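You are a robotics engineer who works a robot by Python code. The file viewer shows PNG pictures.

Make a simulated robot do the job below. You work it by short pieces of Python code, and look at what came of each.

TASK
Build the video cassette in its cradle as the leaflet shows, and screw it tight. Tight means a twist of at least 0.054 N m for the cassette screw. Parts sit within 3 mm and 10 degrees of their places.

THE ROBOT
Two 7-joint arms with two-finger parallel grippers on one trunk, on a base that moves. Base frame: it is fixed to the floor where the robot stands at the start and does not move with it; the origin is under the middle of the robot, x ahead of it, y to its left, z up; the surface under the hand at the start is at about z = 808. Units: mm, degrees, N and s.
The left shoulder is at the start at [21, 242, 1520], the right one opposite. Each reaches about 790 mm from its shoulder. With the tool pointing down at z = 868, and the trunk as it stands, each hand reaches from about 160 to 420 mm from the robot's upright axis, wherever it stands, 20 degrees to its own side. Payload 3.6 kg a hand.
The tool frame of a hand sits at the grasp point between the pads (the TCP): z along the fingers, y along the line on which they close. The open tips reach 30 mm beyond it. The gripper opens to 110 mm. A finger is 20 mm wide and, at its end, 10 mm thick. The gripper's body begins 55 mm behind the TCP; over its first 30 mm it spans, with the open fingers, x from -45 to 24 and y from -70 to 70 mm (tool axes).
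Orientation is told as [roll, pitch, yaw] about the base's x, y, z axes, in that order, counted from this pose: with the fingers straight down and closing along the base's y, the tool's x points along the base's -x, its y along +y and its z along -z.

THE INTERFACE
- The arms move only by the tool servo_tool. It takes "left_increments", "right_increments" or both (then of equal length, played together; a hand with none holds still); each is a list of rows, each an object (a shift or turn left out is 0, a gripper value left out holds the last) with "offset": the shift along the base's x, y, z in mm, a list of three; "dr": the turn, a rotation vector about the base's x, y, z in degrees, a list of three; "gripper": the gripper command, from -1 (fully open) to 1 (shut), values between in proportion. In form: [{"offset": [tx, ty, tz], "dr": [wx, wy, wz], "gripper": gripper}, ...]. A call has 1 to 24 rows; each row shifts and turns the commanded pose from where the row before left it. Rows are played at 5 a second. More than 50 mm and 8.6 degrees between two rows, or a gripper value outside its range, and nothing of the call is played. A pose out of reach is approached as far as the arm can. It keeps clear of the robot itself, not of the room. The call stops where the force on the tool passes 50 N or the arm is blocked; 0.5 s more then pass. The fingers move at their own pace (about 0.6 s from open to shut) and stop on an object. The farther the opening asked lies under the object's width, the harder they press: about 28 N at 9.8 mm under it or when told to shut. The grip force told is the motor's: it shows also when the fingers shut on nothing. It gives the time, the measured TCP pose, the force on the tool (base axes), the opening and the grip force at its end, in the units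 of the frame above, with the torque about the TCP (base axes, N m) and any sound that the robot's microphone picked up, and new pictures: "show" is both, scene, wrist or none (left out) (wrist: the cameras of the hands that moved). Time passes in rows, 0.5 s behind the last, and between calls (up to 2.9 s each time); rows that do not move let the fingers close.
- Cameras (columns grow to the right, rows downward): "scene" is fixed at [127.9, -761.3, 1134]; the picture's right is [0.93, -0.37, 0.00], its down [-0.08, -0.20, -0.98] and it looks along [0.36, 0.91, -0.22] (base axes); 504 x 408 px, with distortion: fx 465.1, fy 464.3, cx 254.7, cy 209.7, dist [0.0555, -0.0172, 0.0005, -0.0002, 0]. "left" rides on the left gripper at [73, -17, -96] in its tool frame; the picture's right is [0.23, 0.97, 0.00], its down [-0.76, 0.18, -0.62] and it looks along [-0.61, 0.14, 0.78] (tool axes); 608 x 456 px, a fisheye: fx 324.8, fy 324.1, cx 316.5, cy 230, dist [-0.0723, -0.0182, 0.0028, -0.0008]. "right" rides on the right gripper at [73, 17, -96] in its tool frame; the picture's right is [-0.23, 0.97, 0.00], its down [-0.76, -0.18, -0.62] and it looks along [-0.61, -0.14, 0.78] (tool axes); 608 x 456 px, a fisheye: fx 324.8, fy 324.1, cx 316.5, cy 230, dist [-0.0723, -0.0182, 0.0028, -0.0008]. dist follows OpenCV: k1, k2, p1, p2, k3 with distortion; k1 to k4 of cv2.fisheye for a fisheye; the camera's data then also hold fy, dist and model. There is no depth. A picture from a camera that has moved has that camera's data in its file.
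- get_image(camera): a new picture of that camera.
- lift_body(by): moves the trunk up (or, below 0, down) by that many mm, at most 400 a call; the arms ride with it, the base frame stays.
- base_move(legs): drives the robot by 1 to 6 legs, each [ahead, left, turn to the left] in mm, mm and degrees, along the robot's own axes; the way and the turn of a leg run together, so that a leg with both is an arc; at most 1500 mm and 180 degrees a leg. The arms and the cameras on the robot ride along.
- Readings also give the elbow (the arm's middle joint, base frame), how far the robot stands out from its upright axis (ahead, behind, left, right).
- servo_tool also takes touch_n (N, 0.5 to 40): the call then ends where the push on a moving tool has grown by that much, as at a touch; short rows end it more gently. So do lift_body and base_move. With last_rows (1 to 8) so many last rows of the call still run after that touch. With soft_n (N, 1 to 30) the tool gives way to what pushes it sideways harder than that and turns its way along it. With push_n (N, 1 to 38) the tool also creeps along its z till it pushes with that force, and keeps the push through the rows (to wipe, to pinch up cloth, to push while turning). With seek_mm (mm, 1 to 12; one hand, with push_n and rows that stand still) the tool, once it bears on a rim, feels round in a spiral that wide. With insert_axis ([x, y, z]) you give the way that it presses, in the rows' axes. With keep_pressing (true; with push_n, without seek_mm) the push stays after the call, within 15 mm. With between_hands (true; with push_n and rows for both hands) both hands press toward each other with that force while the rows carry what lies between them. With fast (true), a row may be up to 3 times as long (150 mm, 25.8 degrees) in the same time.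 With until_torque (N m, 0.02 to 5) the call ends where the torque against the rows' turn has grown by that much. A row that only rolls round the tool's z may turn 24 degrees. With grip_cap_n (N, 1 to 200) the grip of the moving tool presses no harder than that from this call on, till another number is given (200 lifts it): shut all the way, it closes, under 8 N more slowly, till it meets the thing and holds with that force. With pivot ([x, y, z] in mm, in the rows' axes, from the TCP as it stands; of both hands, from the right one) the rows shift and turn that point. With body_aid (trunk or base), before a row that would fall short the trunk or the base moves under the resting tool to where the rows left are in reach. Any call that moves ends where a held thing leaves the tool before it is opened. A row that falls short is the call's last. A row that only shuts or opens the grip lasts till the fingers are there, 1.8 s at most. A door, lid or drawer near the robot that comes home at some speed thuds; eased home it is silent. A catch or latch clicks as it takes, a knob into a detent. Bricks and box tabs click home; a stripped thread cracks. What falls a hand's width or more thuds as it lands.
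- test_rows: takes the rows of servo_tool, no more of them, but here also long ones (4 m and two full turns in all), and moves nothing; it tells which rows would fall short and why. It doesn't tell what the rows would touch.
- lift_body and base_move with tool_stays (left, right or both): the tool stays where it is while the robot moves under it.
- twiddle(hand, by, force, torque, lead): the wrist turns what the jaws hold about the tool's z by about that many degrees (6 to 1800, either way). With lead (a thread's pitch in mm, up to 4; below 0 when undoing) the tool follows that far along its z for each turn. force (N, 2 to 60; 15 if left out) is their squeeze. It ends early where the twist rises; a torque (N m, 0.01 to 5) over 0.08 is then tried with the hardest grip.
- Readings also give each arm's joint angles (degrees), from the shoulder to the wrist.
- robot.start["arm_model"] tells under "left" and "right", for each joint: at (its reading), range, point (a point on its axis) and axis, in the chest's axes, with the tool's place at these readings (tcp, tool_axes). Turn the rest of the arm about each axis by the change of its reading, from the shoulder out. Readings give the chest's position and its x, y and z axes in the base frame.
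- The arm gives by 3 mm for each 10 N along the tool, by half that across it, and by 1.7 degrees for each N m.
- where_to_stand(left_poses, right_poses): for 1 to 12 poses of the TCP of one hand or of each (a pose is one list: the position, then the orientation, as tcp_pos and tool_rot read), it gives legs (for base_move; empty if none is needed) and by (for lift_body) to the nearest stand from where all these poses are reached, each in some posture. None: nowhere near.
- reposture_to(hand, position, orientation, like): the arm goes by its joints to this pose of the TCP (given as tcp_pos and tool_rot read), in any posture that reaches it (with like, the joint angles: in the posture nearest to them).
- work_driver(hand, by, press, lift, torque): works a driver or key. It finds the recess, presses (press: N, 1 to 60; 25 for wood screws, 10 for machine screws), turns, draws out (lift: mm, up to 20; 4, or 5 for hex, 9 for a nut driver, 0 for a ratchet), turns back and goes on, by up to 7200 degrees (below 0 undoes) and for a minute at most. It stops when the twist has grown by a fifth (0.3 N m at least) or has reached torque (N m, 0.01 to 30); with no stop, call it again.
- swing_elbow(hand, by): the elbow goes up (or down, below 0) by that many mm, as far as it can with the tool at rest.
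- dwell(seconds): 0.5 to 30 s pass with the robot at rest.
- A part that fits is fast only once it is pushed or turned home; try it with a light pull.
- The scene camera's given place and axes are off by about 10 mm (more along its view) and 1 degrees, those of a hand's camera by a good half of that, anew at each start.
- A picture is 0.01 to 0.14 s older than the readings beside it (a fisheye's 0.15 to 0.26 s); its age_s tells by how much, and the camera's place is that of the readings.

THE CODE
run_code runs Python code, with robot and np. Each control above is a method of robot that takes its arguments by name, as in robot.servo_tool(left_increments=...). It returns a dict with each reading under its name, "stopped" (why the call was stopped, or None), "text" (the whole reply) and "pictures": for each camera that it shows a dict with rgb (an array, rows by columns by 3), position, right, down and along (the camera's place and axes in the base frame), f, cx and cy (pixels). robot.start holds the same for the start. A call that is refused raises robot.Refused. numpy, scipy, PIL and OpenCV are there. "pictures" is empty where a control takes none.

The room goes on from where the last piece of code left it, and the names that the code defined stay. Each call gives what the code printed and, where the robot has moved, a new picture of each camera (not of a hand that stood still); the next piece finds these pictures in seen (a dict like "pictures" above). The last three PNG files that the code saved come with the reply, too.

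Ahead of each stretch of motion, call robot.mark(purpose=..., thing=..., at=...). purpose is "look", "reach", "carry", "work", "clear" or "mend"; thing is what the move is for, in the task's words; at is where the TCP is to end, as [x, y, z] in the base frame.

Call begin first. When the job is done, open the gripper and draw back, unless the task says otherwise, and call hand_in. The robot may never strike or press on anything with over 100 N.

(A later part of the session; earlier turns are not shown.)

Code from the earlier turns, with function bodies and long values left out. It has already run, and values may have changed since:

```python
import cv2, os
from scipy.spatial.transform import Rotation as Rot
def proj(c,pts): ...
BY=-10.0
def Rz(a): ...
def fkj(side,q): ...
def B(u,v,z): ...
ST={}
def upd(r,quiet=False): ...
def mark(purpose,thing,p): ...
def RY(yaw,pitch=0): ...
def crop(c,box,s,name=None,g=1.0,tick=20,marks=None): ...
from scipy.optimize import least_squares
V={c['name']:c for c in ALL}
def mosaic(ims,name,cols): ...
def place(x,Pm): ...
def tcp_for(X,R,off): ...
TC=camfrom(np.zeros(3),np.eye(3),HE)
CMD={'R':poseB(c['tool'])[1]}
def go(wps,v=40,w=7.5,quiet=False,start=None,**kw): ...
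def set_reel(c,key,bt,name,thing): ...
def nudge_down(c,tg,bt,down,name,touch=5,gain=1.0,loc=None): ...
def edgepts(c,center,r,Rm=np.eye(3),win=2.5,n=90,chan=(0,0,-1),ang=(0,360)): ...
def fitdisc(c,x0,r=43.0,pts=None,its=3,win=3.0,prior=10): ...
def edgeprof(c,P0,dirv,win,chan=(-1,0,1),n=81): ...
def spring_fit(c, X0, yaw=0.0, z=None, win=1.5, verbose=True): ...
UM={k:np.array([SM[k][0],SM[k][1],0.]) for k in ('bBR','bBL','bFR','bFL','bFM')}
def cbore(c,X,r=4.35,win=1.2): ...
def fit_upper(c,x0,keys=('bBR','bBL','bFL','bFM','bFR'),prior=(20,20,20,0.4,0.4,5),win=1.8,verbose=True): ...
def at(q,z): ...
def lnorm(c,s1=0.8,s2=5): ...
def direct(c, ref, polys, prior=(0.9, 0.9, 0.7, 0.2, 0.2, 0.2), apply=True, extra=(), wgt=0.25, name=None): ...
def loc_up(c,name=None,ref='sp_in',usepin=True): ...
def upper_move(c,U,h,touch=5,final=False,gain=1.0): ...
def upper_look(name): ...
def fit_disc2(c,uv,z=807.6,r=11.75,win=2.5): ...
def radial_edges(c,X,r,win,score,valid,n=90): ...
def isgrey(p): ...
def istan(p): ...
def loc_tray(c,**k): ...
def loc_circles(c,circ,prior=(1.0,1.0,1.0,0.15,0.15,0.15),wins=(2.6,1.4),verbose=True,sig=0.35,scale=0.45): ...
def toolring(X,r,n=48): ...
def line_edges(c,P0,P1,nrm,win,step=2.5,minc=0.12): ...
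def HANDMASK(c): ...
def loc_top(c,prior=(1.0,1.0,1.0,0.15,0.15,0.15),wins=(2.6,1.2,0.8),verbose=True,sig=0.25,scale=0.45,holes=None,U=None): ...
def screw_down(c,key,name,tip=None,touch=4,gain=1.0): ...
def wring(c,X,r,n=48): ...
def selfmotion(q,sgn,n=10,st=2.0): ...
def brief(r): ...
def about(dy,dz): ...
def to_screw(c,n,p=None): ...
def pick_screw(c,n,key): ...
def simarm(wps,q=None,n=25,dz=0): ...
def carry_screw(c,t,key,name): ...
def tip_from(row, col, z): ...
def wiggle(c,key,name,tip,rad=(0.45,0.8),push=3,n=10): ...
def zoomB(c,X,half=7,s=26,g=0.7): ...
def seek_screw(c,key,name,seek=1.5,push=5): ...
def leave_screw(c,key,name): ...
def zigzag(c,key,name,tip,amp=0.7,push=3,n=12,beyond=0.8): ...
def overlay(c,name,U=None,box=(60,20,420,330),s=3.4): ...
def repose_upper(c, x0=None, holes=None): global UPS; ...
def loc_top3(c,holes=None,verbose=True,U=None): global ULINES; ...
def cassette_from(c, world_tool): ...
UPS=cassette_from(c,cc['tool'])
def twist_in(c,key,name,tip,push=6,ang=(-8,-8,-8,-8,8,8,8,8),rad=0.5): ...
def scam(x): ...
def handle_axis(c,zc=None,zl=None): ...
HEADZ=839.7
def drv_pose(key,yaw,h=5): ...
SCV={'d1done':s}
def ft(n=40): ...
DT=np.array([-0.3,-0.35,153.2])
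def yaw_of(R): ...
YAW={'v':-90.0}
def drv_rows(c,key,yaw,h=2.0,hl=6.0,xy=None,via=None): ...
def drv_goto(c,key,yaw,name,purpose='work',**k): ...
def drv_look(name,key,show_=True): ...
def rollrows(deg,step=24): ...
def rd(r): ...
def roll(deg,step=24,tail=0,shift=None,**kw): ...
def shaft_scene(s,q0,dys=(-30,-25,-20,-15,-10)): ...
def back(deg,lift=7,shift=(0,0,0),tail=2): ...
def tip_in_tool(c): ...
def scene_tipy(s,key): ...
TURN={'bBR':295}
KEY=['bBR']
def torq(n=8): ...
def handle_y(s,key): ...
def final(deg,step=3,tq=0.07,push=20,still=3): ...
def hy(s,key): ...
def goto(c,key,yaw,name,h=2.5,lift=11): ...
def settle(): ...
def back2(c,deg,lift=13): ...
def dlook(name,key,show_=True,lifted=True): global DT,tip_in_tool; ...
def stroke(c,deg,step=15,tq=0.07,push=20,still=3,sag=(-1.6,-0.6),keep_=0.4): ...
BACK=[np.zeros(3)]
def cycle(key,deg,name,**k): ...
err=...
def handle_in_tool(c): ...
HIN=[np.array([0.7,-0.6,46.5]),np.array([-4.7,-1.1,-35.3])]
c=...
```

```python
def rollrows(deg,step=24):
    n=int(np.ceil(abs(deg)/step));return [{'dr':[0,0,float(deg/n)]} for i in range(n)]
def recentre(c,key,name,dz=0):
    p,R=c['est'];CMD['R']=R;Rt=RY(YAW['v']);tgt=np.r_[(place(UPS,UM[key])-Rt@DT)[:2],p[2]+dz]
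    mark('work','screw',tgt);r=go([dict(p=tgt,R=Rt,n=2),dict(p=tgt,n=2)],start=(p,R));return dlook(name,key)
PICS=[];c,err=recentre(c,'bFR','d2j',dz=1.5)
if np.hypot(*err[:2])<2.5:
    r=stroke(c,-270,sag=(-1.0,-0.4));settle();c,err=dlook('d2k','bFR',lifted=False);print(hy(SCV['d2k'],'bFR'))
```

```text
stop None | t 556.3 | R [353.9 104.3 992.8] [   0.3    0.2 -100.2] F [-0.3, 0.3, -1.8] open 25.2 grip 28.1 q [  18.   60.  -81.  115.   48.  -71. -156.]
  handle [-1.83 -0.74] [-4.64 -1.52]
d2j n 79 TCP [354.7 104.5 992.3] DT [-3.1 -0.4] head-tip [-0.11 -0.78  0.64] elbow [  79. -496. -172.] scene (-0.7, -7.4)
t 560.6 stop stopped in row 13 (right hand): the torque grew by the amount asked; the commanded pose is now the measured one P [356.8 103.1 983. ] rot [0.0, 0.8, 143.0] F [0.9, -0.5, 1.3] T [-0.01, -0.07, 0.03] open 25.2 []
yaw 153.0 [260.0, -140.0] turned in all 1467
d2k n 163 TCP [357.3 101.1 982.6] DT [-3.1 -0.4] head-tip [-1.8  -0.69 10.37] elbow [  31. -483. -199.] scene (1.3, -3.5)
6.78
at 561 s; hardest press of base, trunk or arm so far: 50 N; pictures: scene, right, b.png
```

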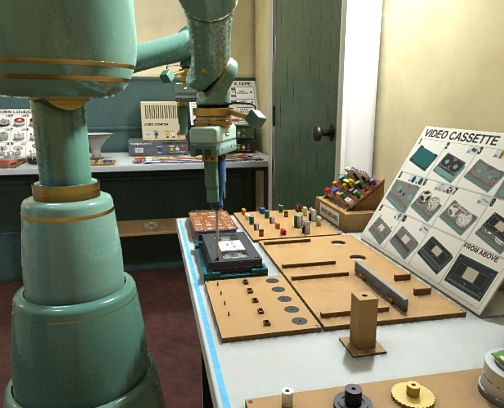

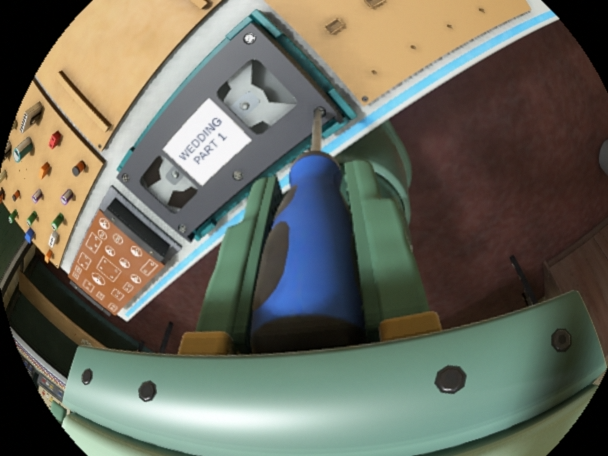

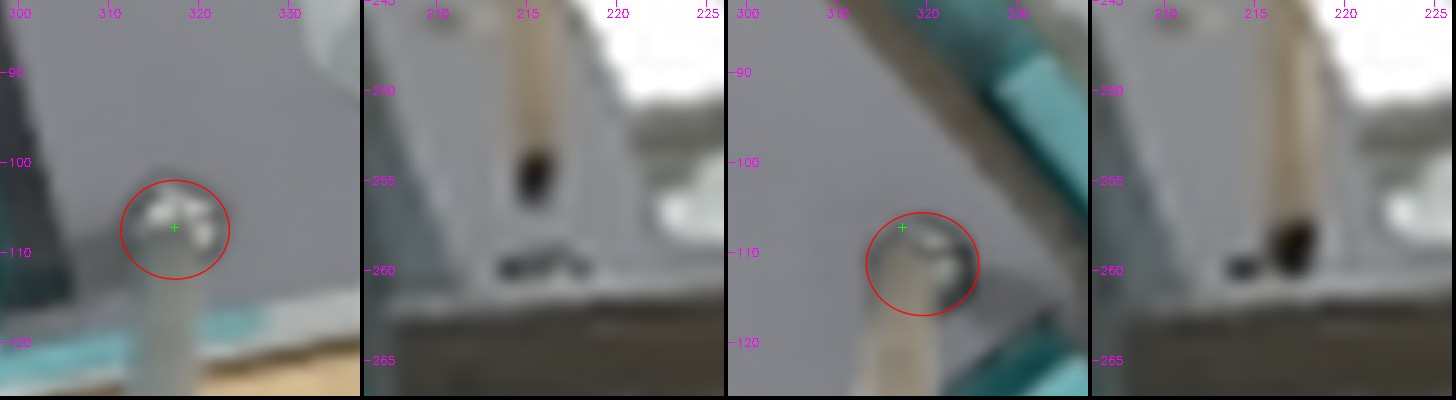

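```python
def handle_fit(c,s,X0=None,draw=None):
    out=[];f=np.asarray(c['f32'],np.float32);res=[]
    for X0_,z0,r0,ch,w,wins in ((HIN[0],46.5,10.75,(1,0,-1),75,(2.0,1.0,0.8)),(HIN[1],-35.3,13.4,(-1,0,1),75,(2.0,1.0,0.8))):
        X=np.array(X0_,float);X[2]=z0-s
        for win in wins:
            a=np.radians(np.linspace(13-w,13+w,60));d=np.linspace(-win,win,41);pts=np.stack([X[0]+(r0+d[None])*np.cos(a)[:,None],X[1]+(r0+d[None])*np.sin(a)[:,None],np.full((60,41),X[2])],-1)
            m=proj(TC,pts).astype(np.float32);pr=cv2.remap(f,m[...,0],m[...,1],cv2.INTER_CUBIC);pr=np.log(np.maximum(pr,0)+8)@np.array(ch,float);g=cv2.GaussianBlur(np.gradient(pr,axis=1).astype(np.float32),(7,1),1.5);k=g.argmax(1);rr=r0+d[k];P_=np.c_[X[0]+rr*np.cos(a),X[1]+rr*np.sin(a)]
            o=least_squares(lambda x:np.hypot(P_[:,0]-x[0],P_[:,1]-x[1])-r0,X[:2],loss='cauchy',f_scale=0.15);X[:2]=o.x
        out.append(X);res.append(np.median(np.abs(o.fun)))
    return out,res
def circ(X,r): a=np.radians(np.linspace(-80,100,40));return proj(TC,np.c_[X[0]+r*np.cos(a),X[1]+r*np.sin(a),np.full(40,X[2])])
ims=[]
for n,s in [('d2a',0),('d2j',2.5),('d2k',4.1)]:
    HIN=[np.array([-0.5,-0.6,0]),np.array([-2.5,-1.1,0])]
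    (a,b),res=handle_fit(V[n],s);t=a+(a-b)/(a[2]-b[2])*(153.2-s-a[2])-[4.45,0.65,0];print(n,np.round(a,2),np.round(b,2),np.round(res,2),np.round(t,1))
    ims.append(crop(V[n],(240,90,390,360),2.8,None,g=0.7,tick=20,marks=[(circ(a,10.75),(255,0,0)),(circ(b,13.4),(255,0,0)),([proj(TC,t)],(0,255,0))]))
mosaic(ims,'a.png',3)
q0=proj(V['scn'],B(*place(UPS,UM['bFR'])))
mosaic([crop(SCV[n],(q0[0]-28,q0[1]-140,q0[0]+28,q0[1]+6),6,None,g=0.6,tick=20) for n in ['d2a','d2j','d2k']],'b.png',3)
```

```text
d2a [ 0.29 -0.61 46.5 ] [ -3.13  -1.02 -35.3 ] [0.2  0.22] [  0.3  -0.7 153.2]
d2j [-0.81 -0.5  44.  ] [ -1.68  -0.88 -37.8 ] [0.17 0.19] [ -4.1  -0.7 150.7]
d2k [-1.12 -0.72 42.4 ] [ -2.28  -1.53 -39.4 ] [0.1  0.26] [ -4.1  -0.3 149.1]
at 561 s; hardest press of base, trunk or arm so far: 50 N; pictures: a.png, b.png
```

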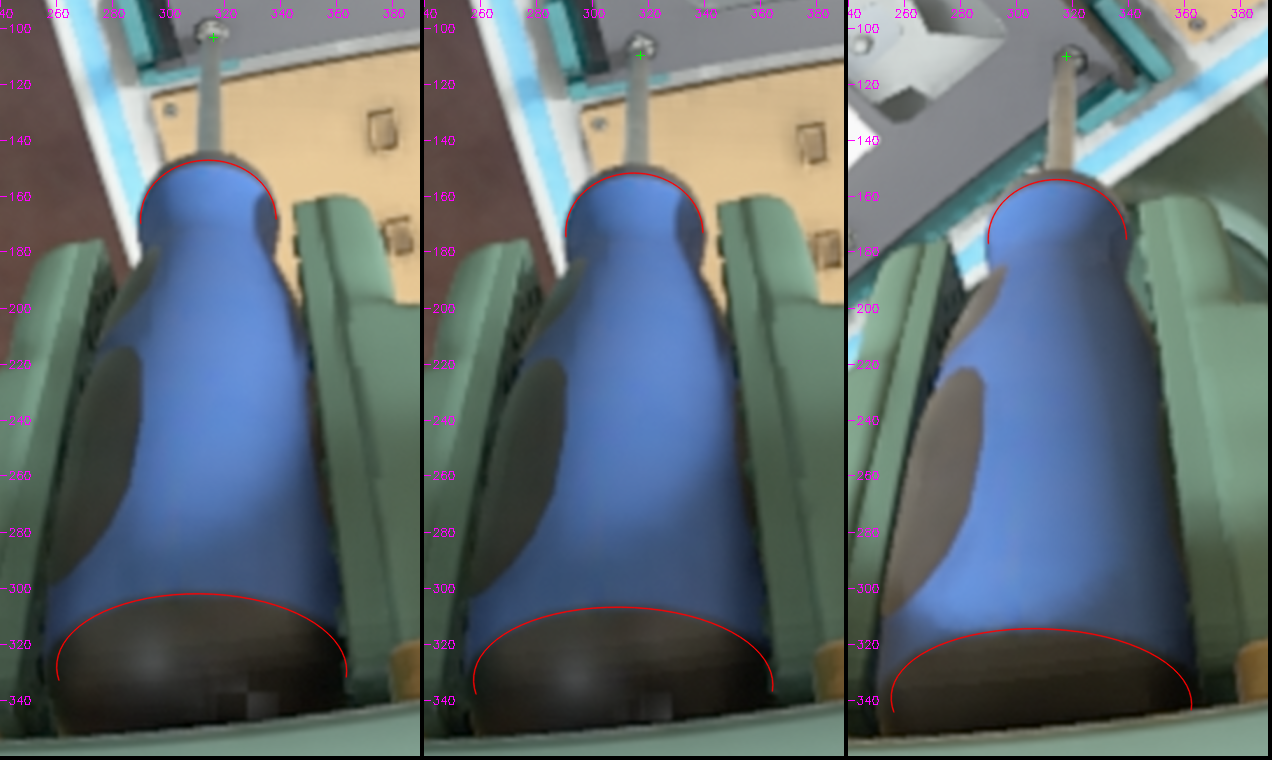

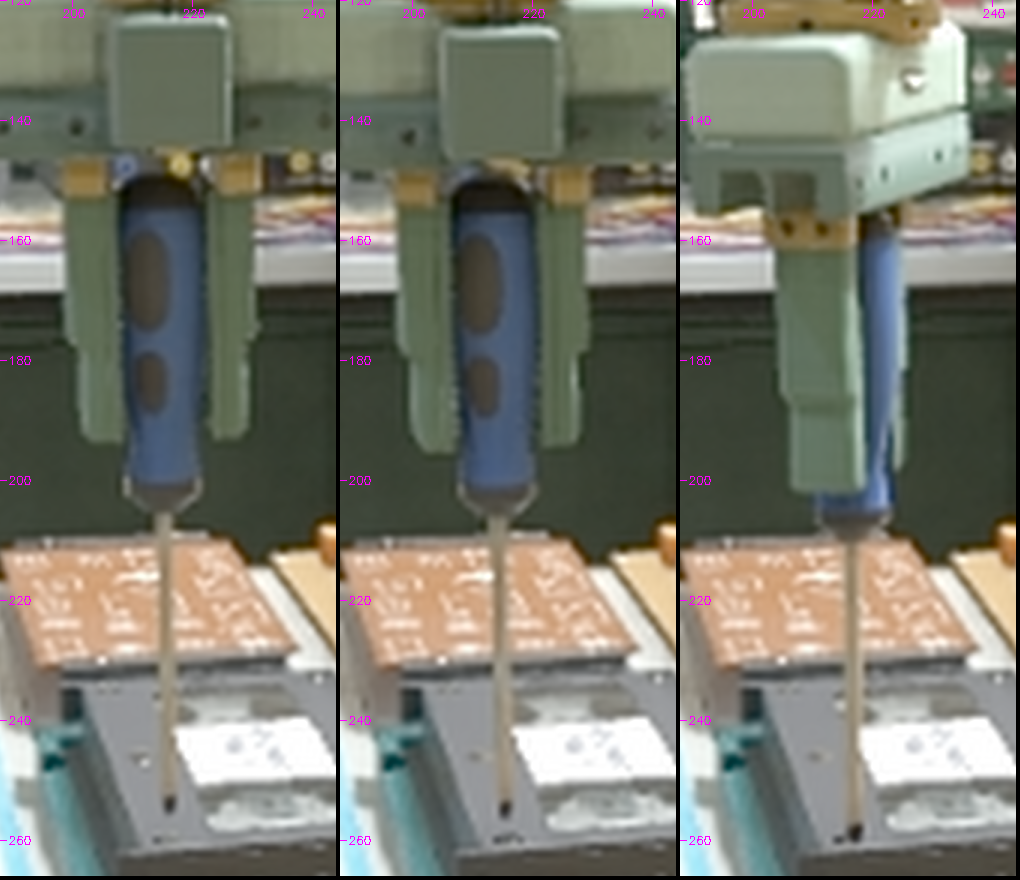

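```python
SLIP=[4.1];HIN=[np.array([-1.1,-0.7,0]),np.array([-2.3,-1.5,0])]
def tip_in_tool(c):
    s=SLIP[0];(a,b),res=handle_fit(c,s);HIN[:]=[a,b];t=a+(a-b)/(a[2]-b[2])*(153.2-s-a[2])-[4.2,0.65,0];print('  handle',np.round(a[:2],2),np.round(b[:2],2));return t
def final(deg,step=2,tq=0.07,push=20,still=5,shift=(0,0)):
    n=int(np.ceil(abs(deg)/step));rows=[{'offset':[float(x) for x in Rz(BY)@np.r_[shift[:2],0]]}]+[{}]*still+[{'dr':[0,0,float(deg/n)]}]*n
    r=robot.servo_tool(right_increments=rows,push_n=push,until_torque=tq);upd(r,True);rd(r)
    y=r['right_tool_rot'][2]+10;y0=YAW['v'];YAW['v']=y0+deg/2+((y-y0-deg/2+180)%360-180);print('yaw',round(YAW['v'],1),'turned',round(y0-YAW['v'],1));return r
r=final(-45,step=2.5,shift=(-2.3,0));settle()
PICS=[];c,err=dlook('d2l','bFR');print(hy(SCV['d2l'],'bFR'))
```

```text
t 563.3 stop stopped in row 9 (right hand): the torque grew by the amount asked; the commanded pose is now the measured one P [356.3 103.4 983. ] rot [-0.1, 1.2, 140.9] F [0.6, -0.5, 1.4] T [0.01, 0.02, 0.01] open 25.2 []
yaw 150.9 turned 2.1
  handle [-1.11 -0.77] [-2.28 -1.34]
d2l n 164 TCP [356.5 101.5 982.1] DT [-3.8 -0.7] head-tip [-1.34 -1.35  6.7 ] elbow [  30. -482. -201.] scene (1.3, -3.5)
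6.8
at 564 s; hardest press of base, trunk or arm so far: 50 N; pictures: scene, b.png
```

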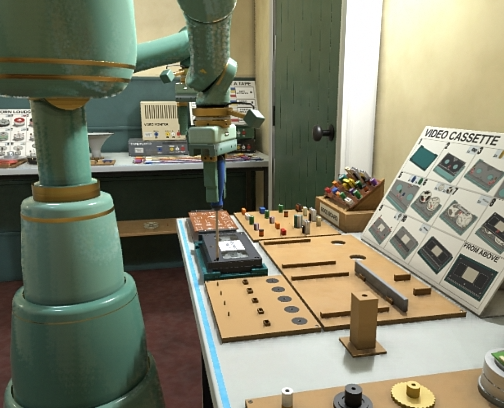

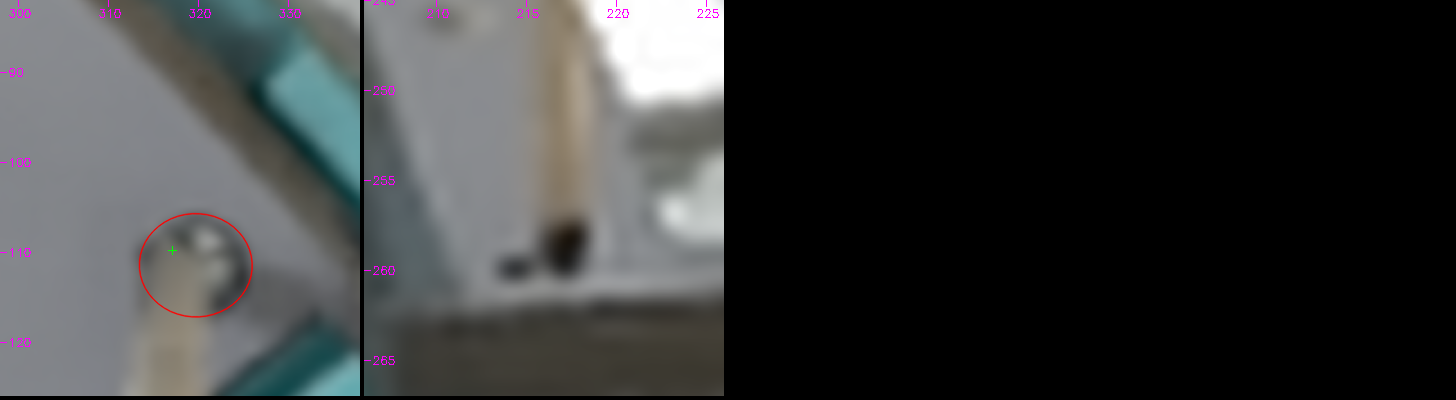

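```python
PICS=[];c,err=recentre(c,'bFR','d2m',dz=5.5)
if np.hypot(*err[:2])<2.5:
    mark('work','screw',[355,101,982.5])
    r=final(-45,step=2.5,shift=err[:2],still=5);settle();c,err=dlook('d2n','bFR');print(hy(SCV['d2n'],'bFR'))
```

```text
stop None | t 564.6 | R [357.2  96.7 987.7] [ -0.2  -0.1 140.7] F [-0.5, 0.3, -1.4] open 25.2 grip 27.7 q [ -1.  56. -57. 113.  50. -76. -47.]
  handle [-1.11 -0.79] [-2.17 -1.69]
d2m n 151 TCP [358.3  97.7 987.4] DT [-3.9 -0.3] head-tip [-0.23  0.84  1.38] elbow [  31. -487. -194.] scene (0.5, -5.9)
t 566.7 stop stopped in row 8 (right hand): the torque grew by the amount asked; the commanded pose is now the measured one P [357.2 101.7 980.8] rot [0.4, 0.2, 139.3] F [0.3, 0.1, 1.6] T [-0.04, 0.02, -0.02] open 25.2 []
yaw 149.3 turned 1.6
  handle [-1.14 -0.64] [-2.24 -1.87]
d2n n 153 TCP [357.7 100.6 981. ] DT [-3.9  0.3] head-tip [ 0.82 -0.26  7.82] elbow [  32. -483. -199.] scene (0.4, -3.3)
6.88
at 567 s; hardest press of base, trunk or arm so far: 50 N; pictures: scene, b.png
```

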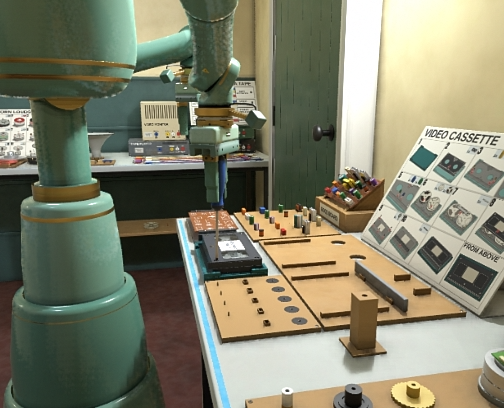

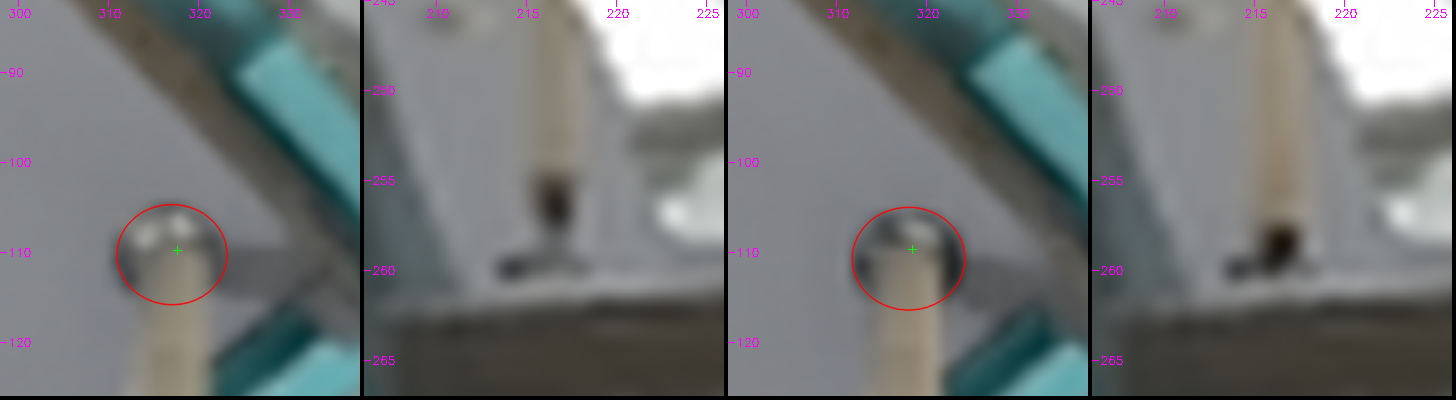

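```python
SLIP[0]=4.8
print(ST['right_joint angles'],[ (j['range']) for j in robot.start['arm_model']['right']['joints']] if 'joints' in robot.start['arm_model']['right'] else robot.start['arm_model']['right'].keys())
def swing_sim(q,dz):
    q=np.array(q,float);t0,R0,ps,_=fkj('right',q);z0=ps[3][2]
    for i in range(200):
        t,Rr_,ps,ax_=fkj('right',q);J=np.vstack([np.cross(ax_,t-ps).T/300,ax_.T]);nvec=np.linalg.svd(J)[2][-1]
        s=np.sign(fkj('right',q+nvec*0.1)[2][3][2]-ps[3][2]);q=q+np.degrees(np.linalg.pinv(J)@np.r_[(t0-t)/300,Rot.from_matrix(R0@Rr_.T).as_rotvec()])+nvec*s*np.sign(dz)*0.5
        if abs(ps[3][2]-z0)>=abs(dz): break
    return q
for k in ['bFM','bFL','bBL']:
    print(k);P=np.r_[place(UPS,UM[k])[:2],985]
    o=simarm([(P,RY(y)) for y in (200,270,180,90,45,0)])
    print(' elbow up 50');q=swing_sim(o[1],50);simarm([(P,RY(y)) for y in (270,180,90,45,0)],q=q)
```

```text
[-1.1, 54.9, -57.1, 111.8, 49.6, -76.1, -46.3] dict_keys(['at', 'range', 'point', 'axis', 'slides', 'tcp', 'tool_axes'])
bFM
[356. 186. 985.] q [ 13.  44. -69. 109.  53. -86. -86.] elbow(chest) [  85. -440. -233.]
[356. 186. 985.] q [  25.   46.  -84.  109.   54.  -80. -150.] elbow(chest) [ 121. -447. -213.]
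[356. 186. 985.] q [ 10.  43. -65. 109.  53. -87. -68.] elbow(chest) [  74. -437. -239.]
[356. 186. 985.] q [ -6.  34. -43. 109.  49. -96.  10.] elbow(chest) [  13. -401. -269.]
[356. 186. 985.] q [ -13.   25.  -30.  109.   45. -101.   46.] elbow(chest) [ -23. -362. -286.]
[356. 186. 985.] q [ -19.   13.  -17.  109.   39. -104.   78.] elbow(chest) [ -55. -303. -298.]
 elbow up 50
[356. 186. 985.] q [  53.   42. -120.  109.   53.  -65. -134.] elbow(chest) [ 209. -431. -162.]
[356. 186. 985.] q [  37.   46. -100.  109.   54.  -74.  -53.] elbow(chest) [ 159. -446. -191.]
[356. 186. 985.] q [ 23.  46. -81. 109.  54. -81.  29.] elbow(chest) [ 115. -447. -217.]
[356. 186. 985.] q [ 15.  45. -72. 109.  53. -85.  70.] elbow(chest) [  91. -442. -230.]
[356. 186. 985.] q [  7.  42. -62. 109.  52. -89. 111.] elbow(chest) [  65. -433. -243.]
bFL
[353. 270. 985.] q [ 19.  30. -71. 101.  56. -94. -81.] elbow(chest) [ 120. -376. -264.]
[353. 270. 985.] q [  30.   32.  -86.  101.   59.  -87. -145.] elbow(chest) [ 161. -385. -240.]
[353. 270. 985.] q [ 15.  29. -66. 101.  55. -96. -63.] elbow(chest) [ 107. -371. -271.]
[353. 270. 985.] q [  -1.   19.  -43.  101.   46. -105.   12.] elbow(chest) [  37. -323. -302.]
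[353. 270. 985.] q [  -8.    9.  -30.  101.   38. -108.   46.] elbow(chest) [   1. -277. -311.]
[353. 270. 985.] q [ -13.   -3.  -18.  101.   27. -107.   76.] elbow(chest) [ -25. -218. -309.]
 elbow up 50
[353. 270. 985.] q [  51.   30. -113.  101.   62.  -72. -134.] elbow(chest) [ 232. -373. -189.]
[353. 270. 985.] q [ 38.  32. -95. 101.  61. -82. -51.] elbow(chest) [ 187. -385. -222.]
[353. 270. 985.] q [ 24.  32. -77. 101.  58. -91.  32.] elbow(chest) [ 138. -381. -254.]
[353. 270. 985.] q [ 16.  30. -67. 101.  55. -96.  72.] elbow(chest) [ 109. -372. -270.]
[353. 270. 985.] q [   8.   26.  -56.  101.   52. -101.  111.] elbow(chest) [  77. -355. -286.]
bBL
[430. 271. 985.] q [ 25.  31. -67.  91.  63. -90. -93.] elbow(chest) [ 150. -377. -250.]
[430. 271. 985.] q [  33.   33.  -79.   91.   65.  -84. -159.] elbow(chest) [ 177. -386. -229.]
[430. 271. 985.] q [ 23.  30. -64.  91.  62. -92. -74.] elbow(chest) [ 142. -373. -256.]
[430. 271. 985.] q [  11.   22.  -45.   91.   55. -101.    7.] elbow(chest) [  97. -340. -287.]
[430. 271. 985.] q [   5.   15.  -33.   91.   49. -105.   46.] elbow(chest) [  72. -308. -301.]
[430. 271. 985.] q [   0.    6.  -21.   91.   40. -108.   81.] elbow(chest) [  49. -263. -311.]
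 elbow up 50
[430. 271. 985.] q [  52.   32. -106.   91.   70.  -68. -151.] elbow(chest) [ 235. -383. -178.]
[430. 271. 985.] q [ 43.  33. -94.  91.  68. -76. -64.] elbow(chest) [ 208. -388. -202.]
[430. 271. 985.] q [ 34.  33. -80.  91.  66. -83.  22.] elbow(chest) [ 179. -386. -228.]
[430. 271. 985.] q [ 29.  32. -72.  91.  64. -87.  64.] elbow(chest) [ 162. -382. -241.]
[430. 271. 985.] q [ 23.  30. -64.  91.  62. -91. 106.] elbow(chest) [ 144. -374. -255.]
at 567 s; hardest press of base, trunk or arm so far: 50 N; pictures: none, as the robot has not moved
```

```python
print(robot.start['arm_model']['right']['range'])
P=np.r_[place(UPS,UM['bFM'])[:2],988]
o=simarm([(P,RY(y)) for y in (200,270)]);q=swing_sim(o[1],45)
for k in ['bFM','bFL','bBL']:
    print(k);P=np.r_[place(UPS,UM[k])[:2],985]
    simarm([(P,RY(y)) for y in (270,180,90,0,-45,-90)],q=q)
```

```text
[[-66.0, 170.0], [-23.0, 147.0], [-147.0, 147.0], [2.0, 144.0], [-164.0, 164.0], [-164.0, 164.0], [-172.0, 172.0]]
[356. 186. 988.] q [ 13.  45. -69. 109.  54. -86. -86.] elbow(chest) [  85. -441. -232.]
[356. 186. 988.] q [  25.   47.  -84.  109.   54.  -81. -150.] elbow(chest) [ 121. -448. -212.]
bFM
[356. 186. 985.] q [  50.   43. -117.  109.   54.  -67. -136.] elbow(chest) [ 200. -435. -168.]
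[356. 186. 985.] q [ 35.  46. -97. 109.  54. -75. -55.] elbow(chest) [ 151. -447. -196.]
[356. 186. 985.] q [ 20.  46. -78. 109.  54. -82.  28.] elbow(chest) [ 107. -445. -221.]
[356. 186. 985.] q [  5.  41. -58. 109.  52. -90. 109.] elbow(chest) [  56. -429. -248.]
[356. 186. 985.] q [ -3.  36. -47. 109.  50. -94. 148.] elbow(chest) [  25. -410. -264.]
[356. 186. 985.] q [-11.  29. -34. 109.  47. -99. 184.] elbow(chest) [ -10. -378. -280.]
bFL
[353. 270. 985.] q [  51.   29. -113.  101.   62.  -72. -133.] elbow(chest) [ 235. -372. -187.]
[353. 270. 985.] q [ 38.  32. -96. 101.  61. -82. -50.] elbow(chest) [ 190. -384. -221.]
[353. 270. 985.] q [ 24.  32. -78. 101.  58. -91.  32.] elbow(chest) [ 140. -382. -252.]
[353. 270. 985.] q [   9.   26.  -57.  101.   52. -100.  112.] elbow(chest) [  81. -358. -284.]
[353. 270. 985.] q [   1.   20.  -45.  101.   47. -104.  149.] elbow(chest) [  45. -330. -299.]
[353. 270. 985.] q [  -7.   11.  -33.  101.   40. -107.  183.] elbow(chest) [   8. -287. -310.]
bBL
[430. 271. 985.] q [  56.   31. -112.   91.   71.  -64. -149.] elbow(chest) [ 248. -378. -165.]
[430. 271. 985.] q [  48.   33. -100.   91.   69.  -72.  -63.] elbow(chest) [ 222. -387. -190.]
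[430. 271. 985.] q [ 39.  33. -87.  91.  67. -80.  24.] elbow(chest) [ 194. -388. -215.]
[430. 271. 985.] q [ 29.  32. -72.  91.  64. -87. 109.] elbow(chest) [ 162. -382. -241.]
[430. 271. 985.] q [ 23.  30. -64.  91.  62. -91. 151.] elbow(chest) [ 144. -374. -255.]
[430. 271. 985.] q [ 18.  27. -55.  91.  59. -96. 193.] elbow(chest) [ 123. -362. -270.]
at 567 s; hardest press of base, trunk or arm so far: 50 N; pictures: none, as the robot has not moved
```

```python
def goto(c,key,yaw,h=3,lift=12):
    p,R=c['est'];CMD['R']=R;tgt=tcp_for(np.r_[place(UPS,UM[key])[:2],HEADZ+h],RY(yaw),DT)
    d=yaw-YAW['v'];p1=p+[0,0,lift];p2=np.r_[tgt[:2],max(tgt[2],p1[2])]
    wps=[dict(p=p1,n=2)];Rv=Rot.from_matrix(Rz(-d)@RY(yaw)@R.T).as_rotvec()
    n=max(int(np.ceil(abs(d)/8.0)),int(np.ceil(np.linalg.norm(p2-p1)/22)));fast=n>8
    if fast: n=max(int(np.ceil(abs(d)/20)),int(np.ceil(np.linalg.norm(p2-p1)/15)))
    for i in range(1,n+1):
        s=i/n;wps.append(dict(p=p1+(p2-p1)*s,R=Rz(d*s)@Rot.from_rotvec(Rv*s).as_matrix()@R,w=25))
    wps+=[dict(p=tgt,n=1),dict(p=tgt,n=2)]
    mark('carry','screwdriver',tgt);r=go(wps,start=(p,R),**({'fast':True} if fast else {}));YAW['v']=yaw;KEY[0]=key;CMD['R']=RY(yaw)
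    print(r.get("right joints allow a turn about the tool's z of"),[l for l in r['text'].split('\n') if 'leant' in l])
DT[2]=153.2-SLIP[0]
goto(V['d2n'],'bFM',285)
r=robot.swing_elbow(hand='right',by=45);upd(r);print(r.get("right joints allow a turn about the tool's z of"));settle()
PICS=[];c,err=dlook('d3a','bFM')
```

```text
stop None | t 569.7 | R [354.7 189.5 991.9] [  0.    0.1 -85.3] F [0.5, -0.6, -1.1] open 25.2 grip 27.6 q [  26.   47.  -85.  110.   55.  -82. -163.]
[330.0, -10.0] []
stop None | t 570.9 | R [354.8 190.  992. ] [  0.    0.1 -85.4] F [0.5, -0.1, -1.4] open 25.2 grip 28.1 q [  49.   44. -114.  110.   55.  -70. -150.]
None
  handle [-0.86 -0.51] [-1.34 -1.37]
d3a n 113 TCP [355.5 189.1 992. ] DT [-4.4 -0. ] head-tip [-1.21  0.49 -3.93] elbow [ 195. -439. -169.] scene (0.2, -8.5)
at 571 s; hardest press of base, trunk or arm so far: 50 N; pictures: scene, right, b.png
```

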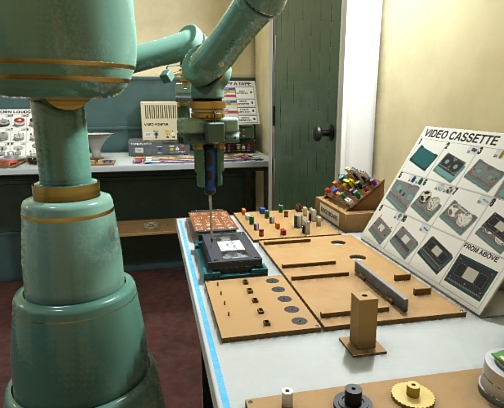

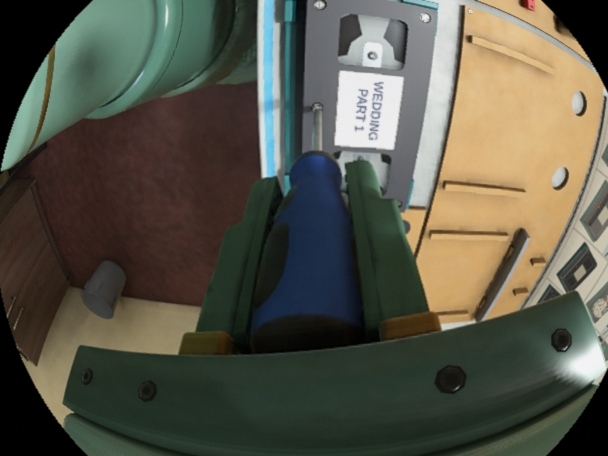

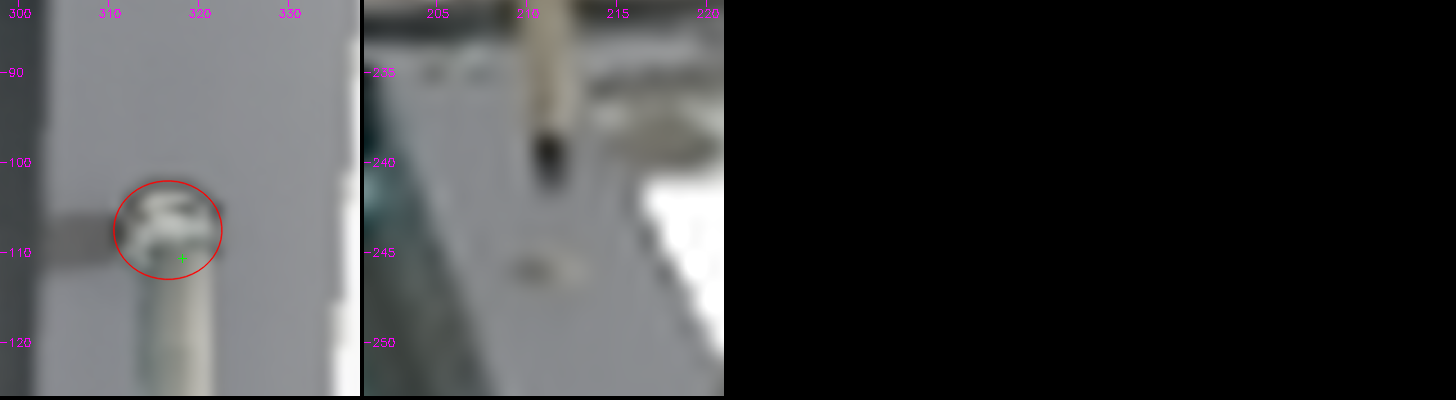

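```python
RUN=dict(step=17.2,tq=0.05,push=12,still=2,sag=(-0.6,-0.3),keep_=0.6)
def stroke(c,deg,step=15,tq=0.07,push=20,still=3,sag=(-1.0,-0.4),keep_=0.6):
    p,R=c['est'];err=c['err'].copy();n=int(np.ceil(abs(deg)/step))
    off=lambda d:[float(x) for x in Rz(BY)@np.r_[d[:2],0]]
    rv=np.degrees(np.cross(R[:,2],[0,0,-1.]))*0.7;R1=Rot.from_rotvec(rv,degrees=True).as_matrix()@R;err=err+(R-R1)@DT
    rows=[{'offset':off(err),'dr':[float(x) for x in Rz(BY)@rv]}]+[{}]*(still-1)+[{'offset':off(np.array(sag))}]
    d0=RY(YAW['v'])@DT;d0[2]=0;d=d0.copy()
    for i in range(1,n+1):
        d1=Rz(deg*i/n)@d0*(1-(1-keep_)*i/n);rows.append({'offset':off(d-d1),'dr':[0,0,float(deg/n)]});d=d1
    t0=ST['time'];r=robot.servo_tool(right_increments=rows,push_n=push,until_torque=tq);upd(r,True);rd(r)
    y=r['right_tool_rot'][2]+10;y0=YAW['v'];exp=y0+deg
    if r['stopped']:
        import re;k=int(re.search(r'row (\d+)',r['stopped']).group(1))-still-1;exp=y0+deg*max(k-1,0)/n
    YAW['v']=exp+((y-exp+180)%360-180)
    TURN[KEY[0]]=round(TURN.get(KEY[0],0)+y0-YAW['v']);BACK[:]=[d,d0*(1+keep_)/2,np.r_[sag,0],y0]
    print('yaw',round(YAW['v'],1),r.get("right joints allow a turn about the tool's z of"),'turned in all',TURN[KEY[0]],'took',round(r['time']-t0,1),'of',len(rows)*0.2+0.5)
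    return r
def cycle(key,top,deg,name,lift=10,**k):
    d,d0,sag,y0=BACK
    r=back(top-YAW['v'],lift=lift,shift=d-Rz(top-y0)@d0-sag);c,err=dlook(name+'u',key)
    if np.hypot(*err[:2])>3: print('far off');return c,None
    r=stroke(c,-deg,**k);settle();c,err=dlook(name+'d',key,lifted=False);print(hy(SCV[name+'d'],key))
    return c,r
mark('work','screw',[355.5,185.6,985])
r=stroke(c,-345,**RUN);settle();c,err=dlook('d3b','bFM',lifted=False);print(hy(SCV['d3b'],'bFM'))
```

```text
t 573.5 stop stopped in row 9 (right hand): the torque grew by the amount asked; the commanded pose is now the measured one P [357.8 188.5 984.6] rot [0.1, 0.1, -144.9] F [0.5, -0.6, 2.2] T [-0.05, -0.02, 0.01] open 25.2 []
yaw 225.1 [330.0, -100.0] turned in all 60 took 2.1 of 5.300000000000001
d3b n 134 TCP [358.7 188.6 984.7] DT [-4.4 -0. ] head-tip [-0.94 -0.23  3.41] elbow [ 162. -445. -191.] scene (1.1, -4.8)
9.76
at 574 s; hardest press of base, trunk or arm so far: 50 N; pictures: scene, right, b.png
```

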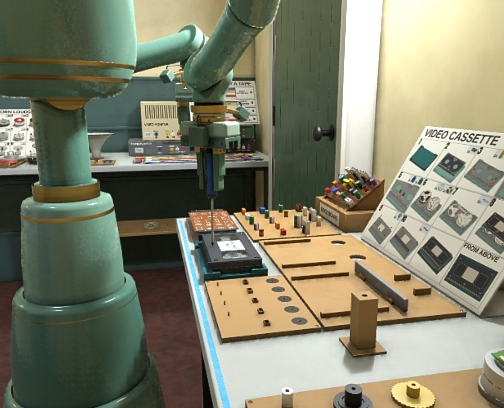

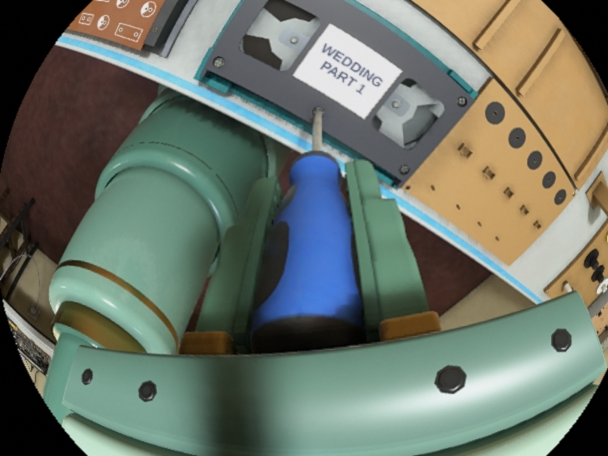

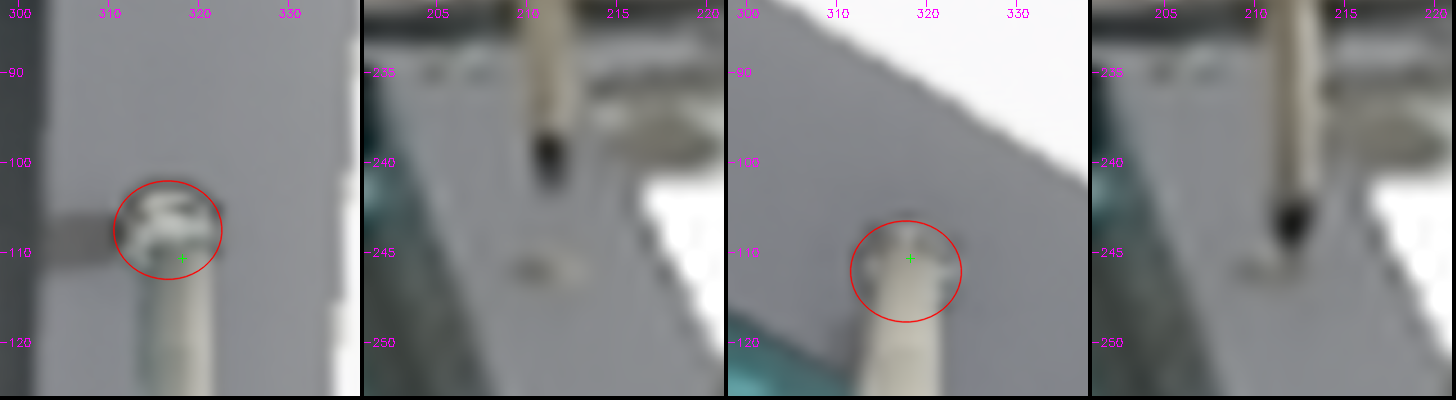

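```python
RUN['tq']=0.065
r=stroke(c,-285,**RUN);settle();c,err=dlook('d3c','bFM',lifted=False);print(hy(SCV['d3c'],'bFM'))
```

```text
t 574.9 stop stopped in row 2 (right hand): the torque grew by the amount asked; the commanded pose is now the measured one P [356.6 189.1 985.2] rot [0.3, 0.6, -145.1] F [-0.1, -0.4, -1.3] T [0.0, 0.0, -0.02] open 25.2 []
yaw 224.9 [330.0, -100.0] turned in all 60 took 0.9 of 4.5
d3c n 141 TCP [358.  188.5 985.4] DT [-4.4 -0. ] head-tip [-1.12 -0.32  2.7 ] elbow [ 162. -445. -191.] scene (1.4, -5.3)
9.59
at 575 s; hardest press of base, trunk or arm so far: 50 N; pictures: scene, b.png
```

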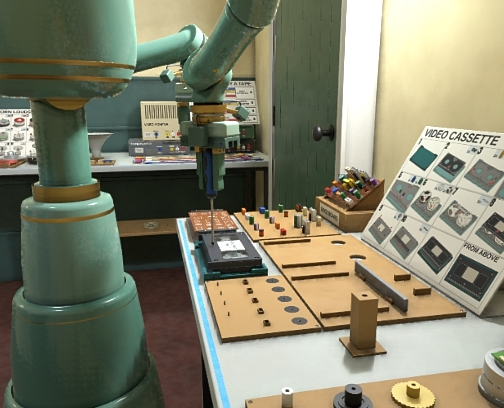

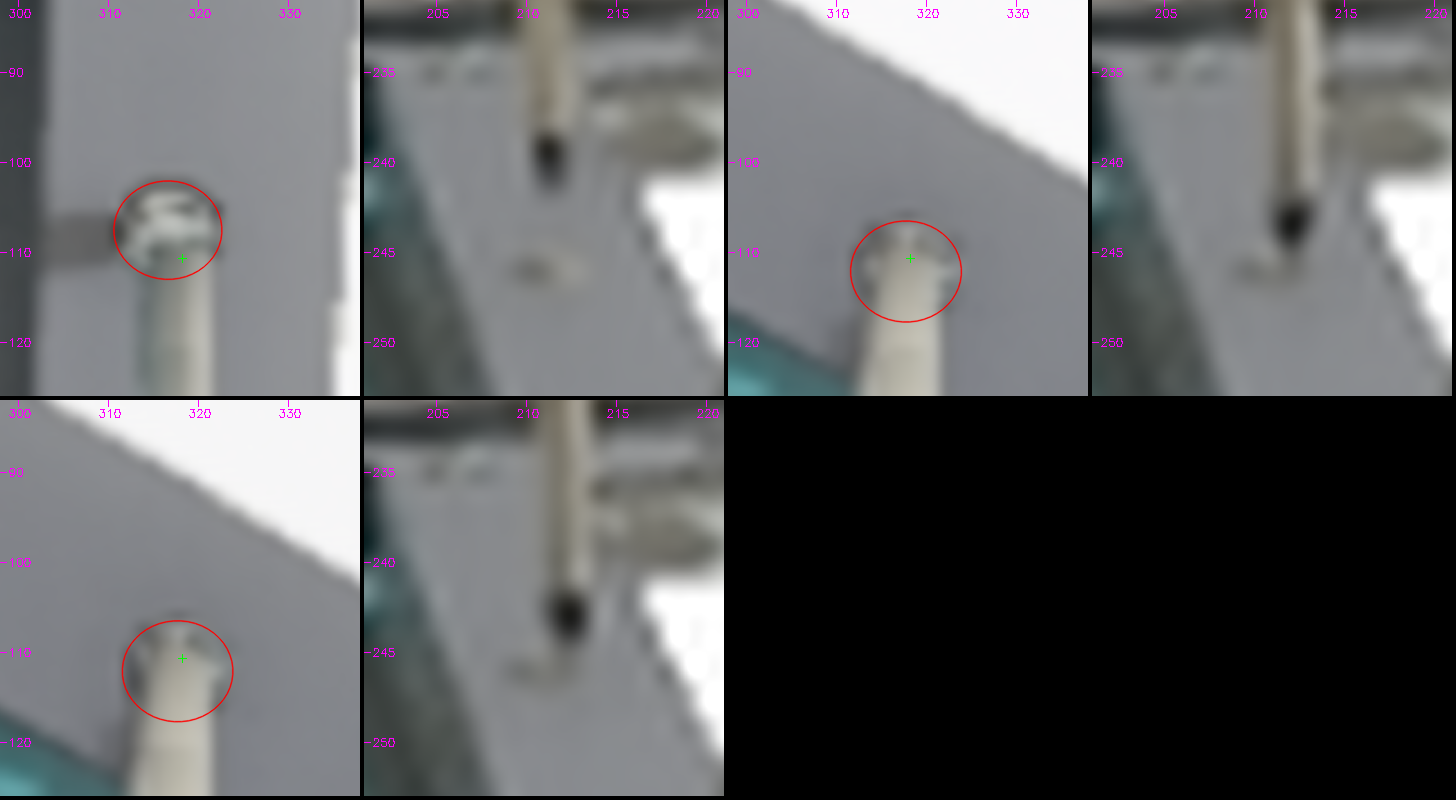

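```python
def stroke(c,deg,step=15,tq=0.07,push=20,still=3,sag=(-1.0,-0.4),keep_=0.6):
    p,R=c['est'];err=c['err'].copy();n=int(np.ceil(abs(deg)/step))
    off=lambda d:[float(x) for x in Rz(BY)@np.r_[d[:2],0]]
    rows=[{'offset':off(err)}]+[{}]*(still-1)+[{'offset':off(np.array(sag))}]
    d0=R@DT;d0[2]=0;d=d0.copy()
    for i in range(1,n+1):
        d1=Rz(deg*i/n)@d0*(1-(1-keep_)*i/n);rows.append({'offset':off(d-d1),'dr':[0,0,float(deg/n)]});d=d1
    t0=ST['time'];r=robot.servo_tool(right_increments=rows,push_n=push,until_torque=tq);upd(r,True);rd(r)
    y=r['right_tool_rot'][2]+10;y0=YAW['v'];exp=y0+deg
    if r['stopped']:
        import re;k=int(re.search(r'row (\d+)',r['stopped']).group(1))-still-1;exp=y0+deg*max(k-1,0)/n
    YAW['v']=exp+((y-exp+180)%360-180)
    TURN[KEY[0]]=round(TURN.get(KEY[0],0)+y0-YAW['v']);BACK[:]=[d,d0*(1+keep_)/2,np.r_[sag,0],y0,R]
    print('yaw',round(YAW['v'],1),r.get("right joints allow a turn about the tool's z of"),'turned in all',TURN[KEY[0]],'took',round(r['time']-t0,1),'of',round(len(rows)*0.2+0.5,1))
    return r
def cycle(key,top,deg,name,lift=10,**k):
    d,d0,sag,y0,R0=BACK;dy=top-YAW['v']
    Rn=Rz(top-y0)@R0;rv=np.degrees(np.cross(Rn[:,2],[0,0,-1.]))*0.8
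    dn=Rz(top-y0)@d0+(Rot.from_rotvec(rv,degrees=True).as_matrix()@Rn-Rn)@DT;sh=d-dn-sag;sh[2]=0
    rows=[{'offset':[0,0,lift*0.7]},{'offset':[0,0,lift*0.3]}];rr=rollrows(dy,24)
    for x in rr: x['offset']=[float(t) for t in Rz(BY)@sh/len(rr)]
    r=robot.servo_tool(right_increments=rows+rr+[{'dr':[float(t) for t in Rz(BY)@rv]},{},{}]);upd(r,True);rd(r)
    y=r['right_tool_rot'][2]+10;YAW['v']=top+((y-top+180)%360-180);print(r.get("right joints allow a turn about the tool's z of"))
    c,err=dlook(name+'u',key)
    if np.hypot(*err[:2])>3: print('far off');return c,None
    r=stroke(c,-deg,**k);settle();c,err=dlook(name+'d',key,lifted=False);print(hy(SCV[name+'d'],key))
    return c,r
PICS=[]
r=stroke(c,-285,**RUN);settle();c,err=dlook('d3d','bFM',lifted=False);print(hy(SCV['d3d'],'bFM'))
```

```text
t 579.9 stop None P [354.6 188.5 984.4] rot [0.0, 0.4, -69.9] F [-0.9, -1.0, 8.9] T [-0.1, 0.1, 0.0] open 25.2 []
yaw -59.9 [50.0, -360.0] turned in all 345 took 4.5 of 4.5
d3d n 101 TCP [354.5 187.8 984. ] DT [-4.4 -0. ] head-tip [-0.55  0.47  4.15] elbow [ -16. -371. -283.] scene (-0.8, -4.6)
10.55
at 580 s; hardest press of base, trunk or arm so far: 50 N; pictures: scene, right, b.png
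```

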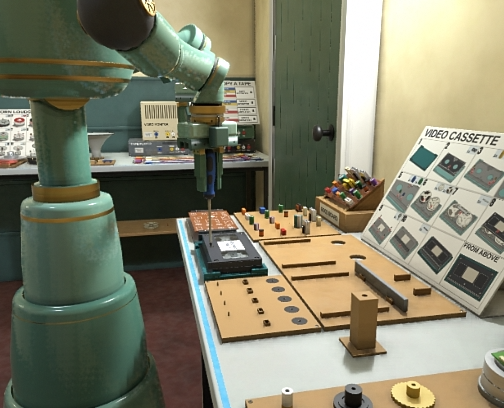

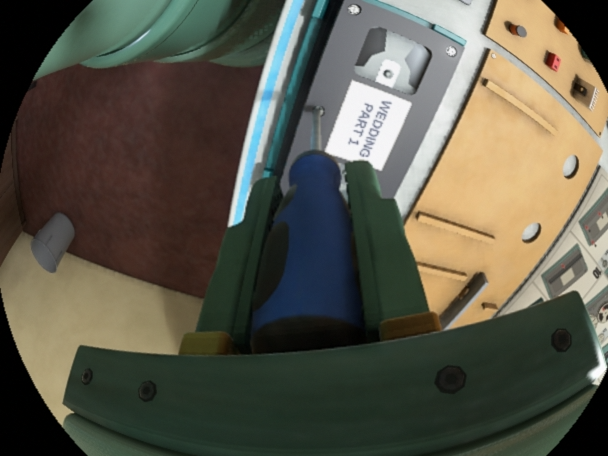

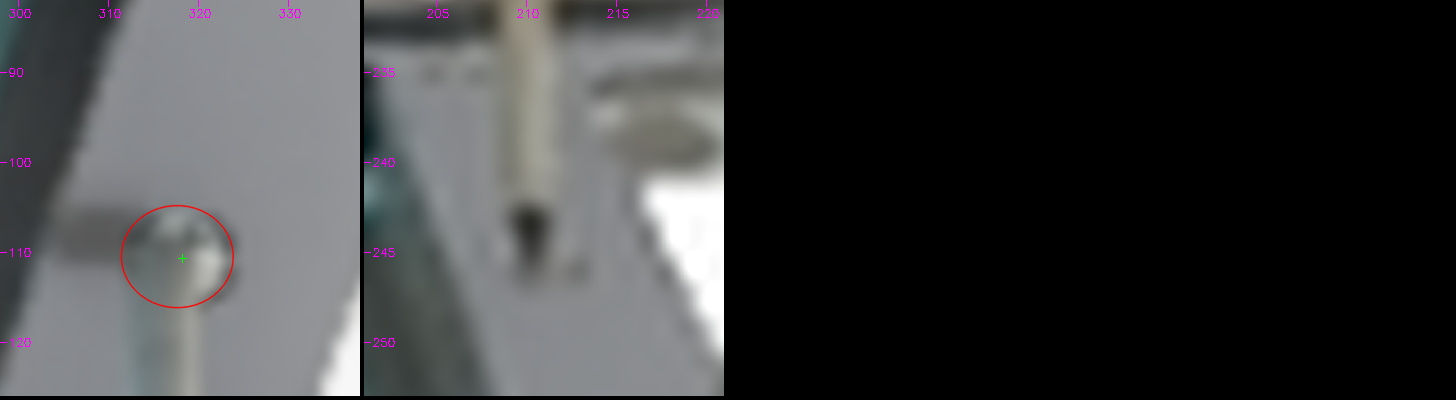

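```python
PICS=[]
for nm in ['d3e','d3f']:
    c,r=cycle('bFM',300,360,nm,**RUN)
    if r is None or r['stopped']: break
```

```text
t 584.5 stop None P [353.9 188.1 990.8] rot [0.1, 0.2, -70.4] F [0.1, 0.7, -0.7] T [-0.03, 0.0, 0.0] open 25.2 []
[360.0, -20.0]
  handle [-0.67 -0.75] [-1.76 -0.81]
d3eu n 113 TCP [353.5 187.8 990.4] DT [-3.4 -1.3] head-tip [ 1.51  0.91 -2.31] elbow [ 191. -440. -171.] scene (-0.9, -7.1)
t 589.8 stop None P [353.4 187.7 983.8] rot [0.1, 0.0, -70.0] F [-0.7, -1.0, 9.7] T [-0.11, 0.08, -0.02] open 25.2 []
yaw -60.0 [50.0, -360.0] turned in all 705 took 5.3 of 5.3
d3ed n 106 TCP [354.8 187.9 983.4] DT [-3.4 -1.3] head-tip [-0.17  1.04  4.68] elbow [ -32. -348. -290.] scene (-0.4, -4.5)
10.8
t 594.3 stop None P [353.8 189.5 990. ] rot [-0.2, 0.2, -70.4] F [-0.6, -0.1, -1.4] T [0.01, -0.03, 0.02] open 25.2 []
[360.0, -20.0]
  handle [ 1.46 -0.29] [-0.14 -2.  ]
d3fu n 101 TCP [354.3 189.2 989.9] DT [-0.7  1.3] head-tip [ 0.41 -3.76 -1.8 ] elbow [ 184. -441. -177.] scene (-0.9, -5.5)
far off
at 594 s; hardest press of base, trunk or arm so far: 50 N; pictures: scene, right, b.png
```

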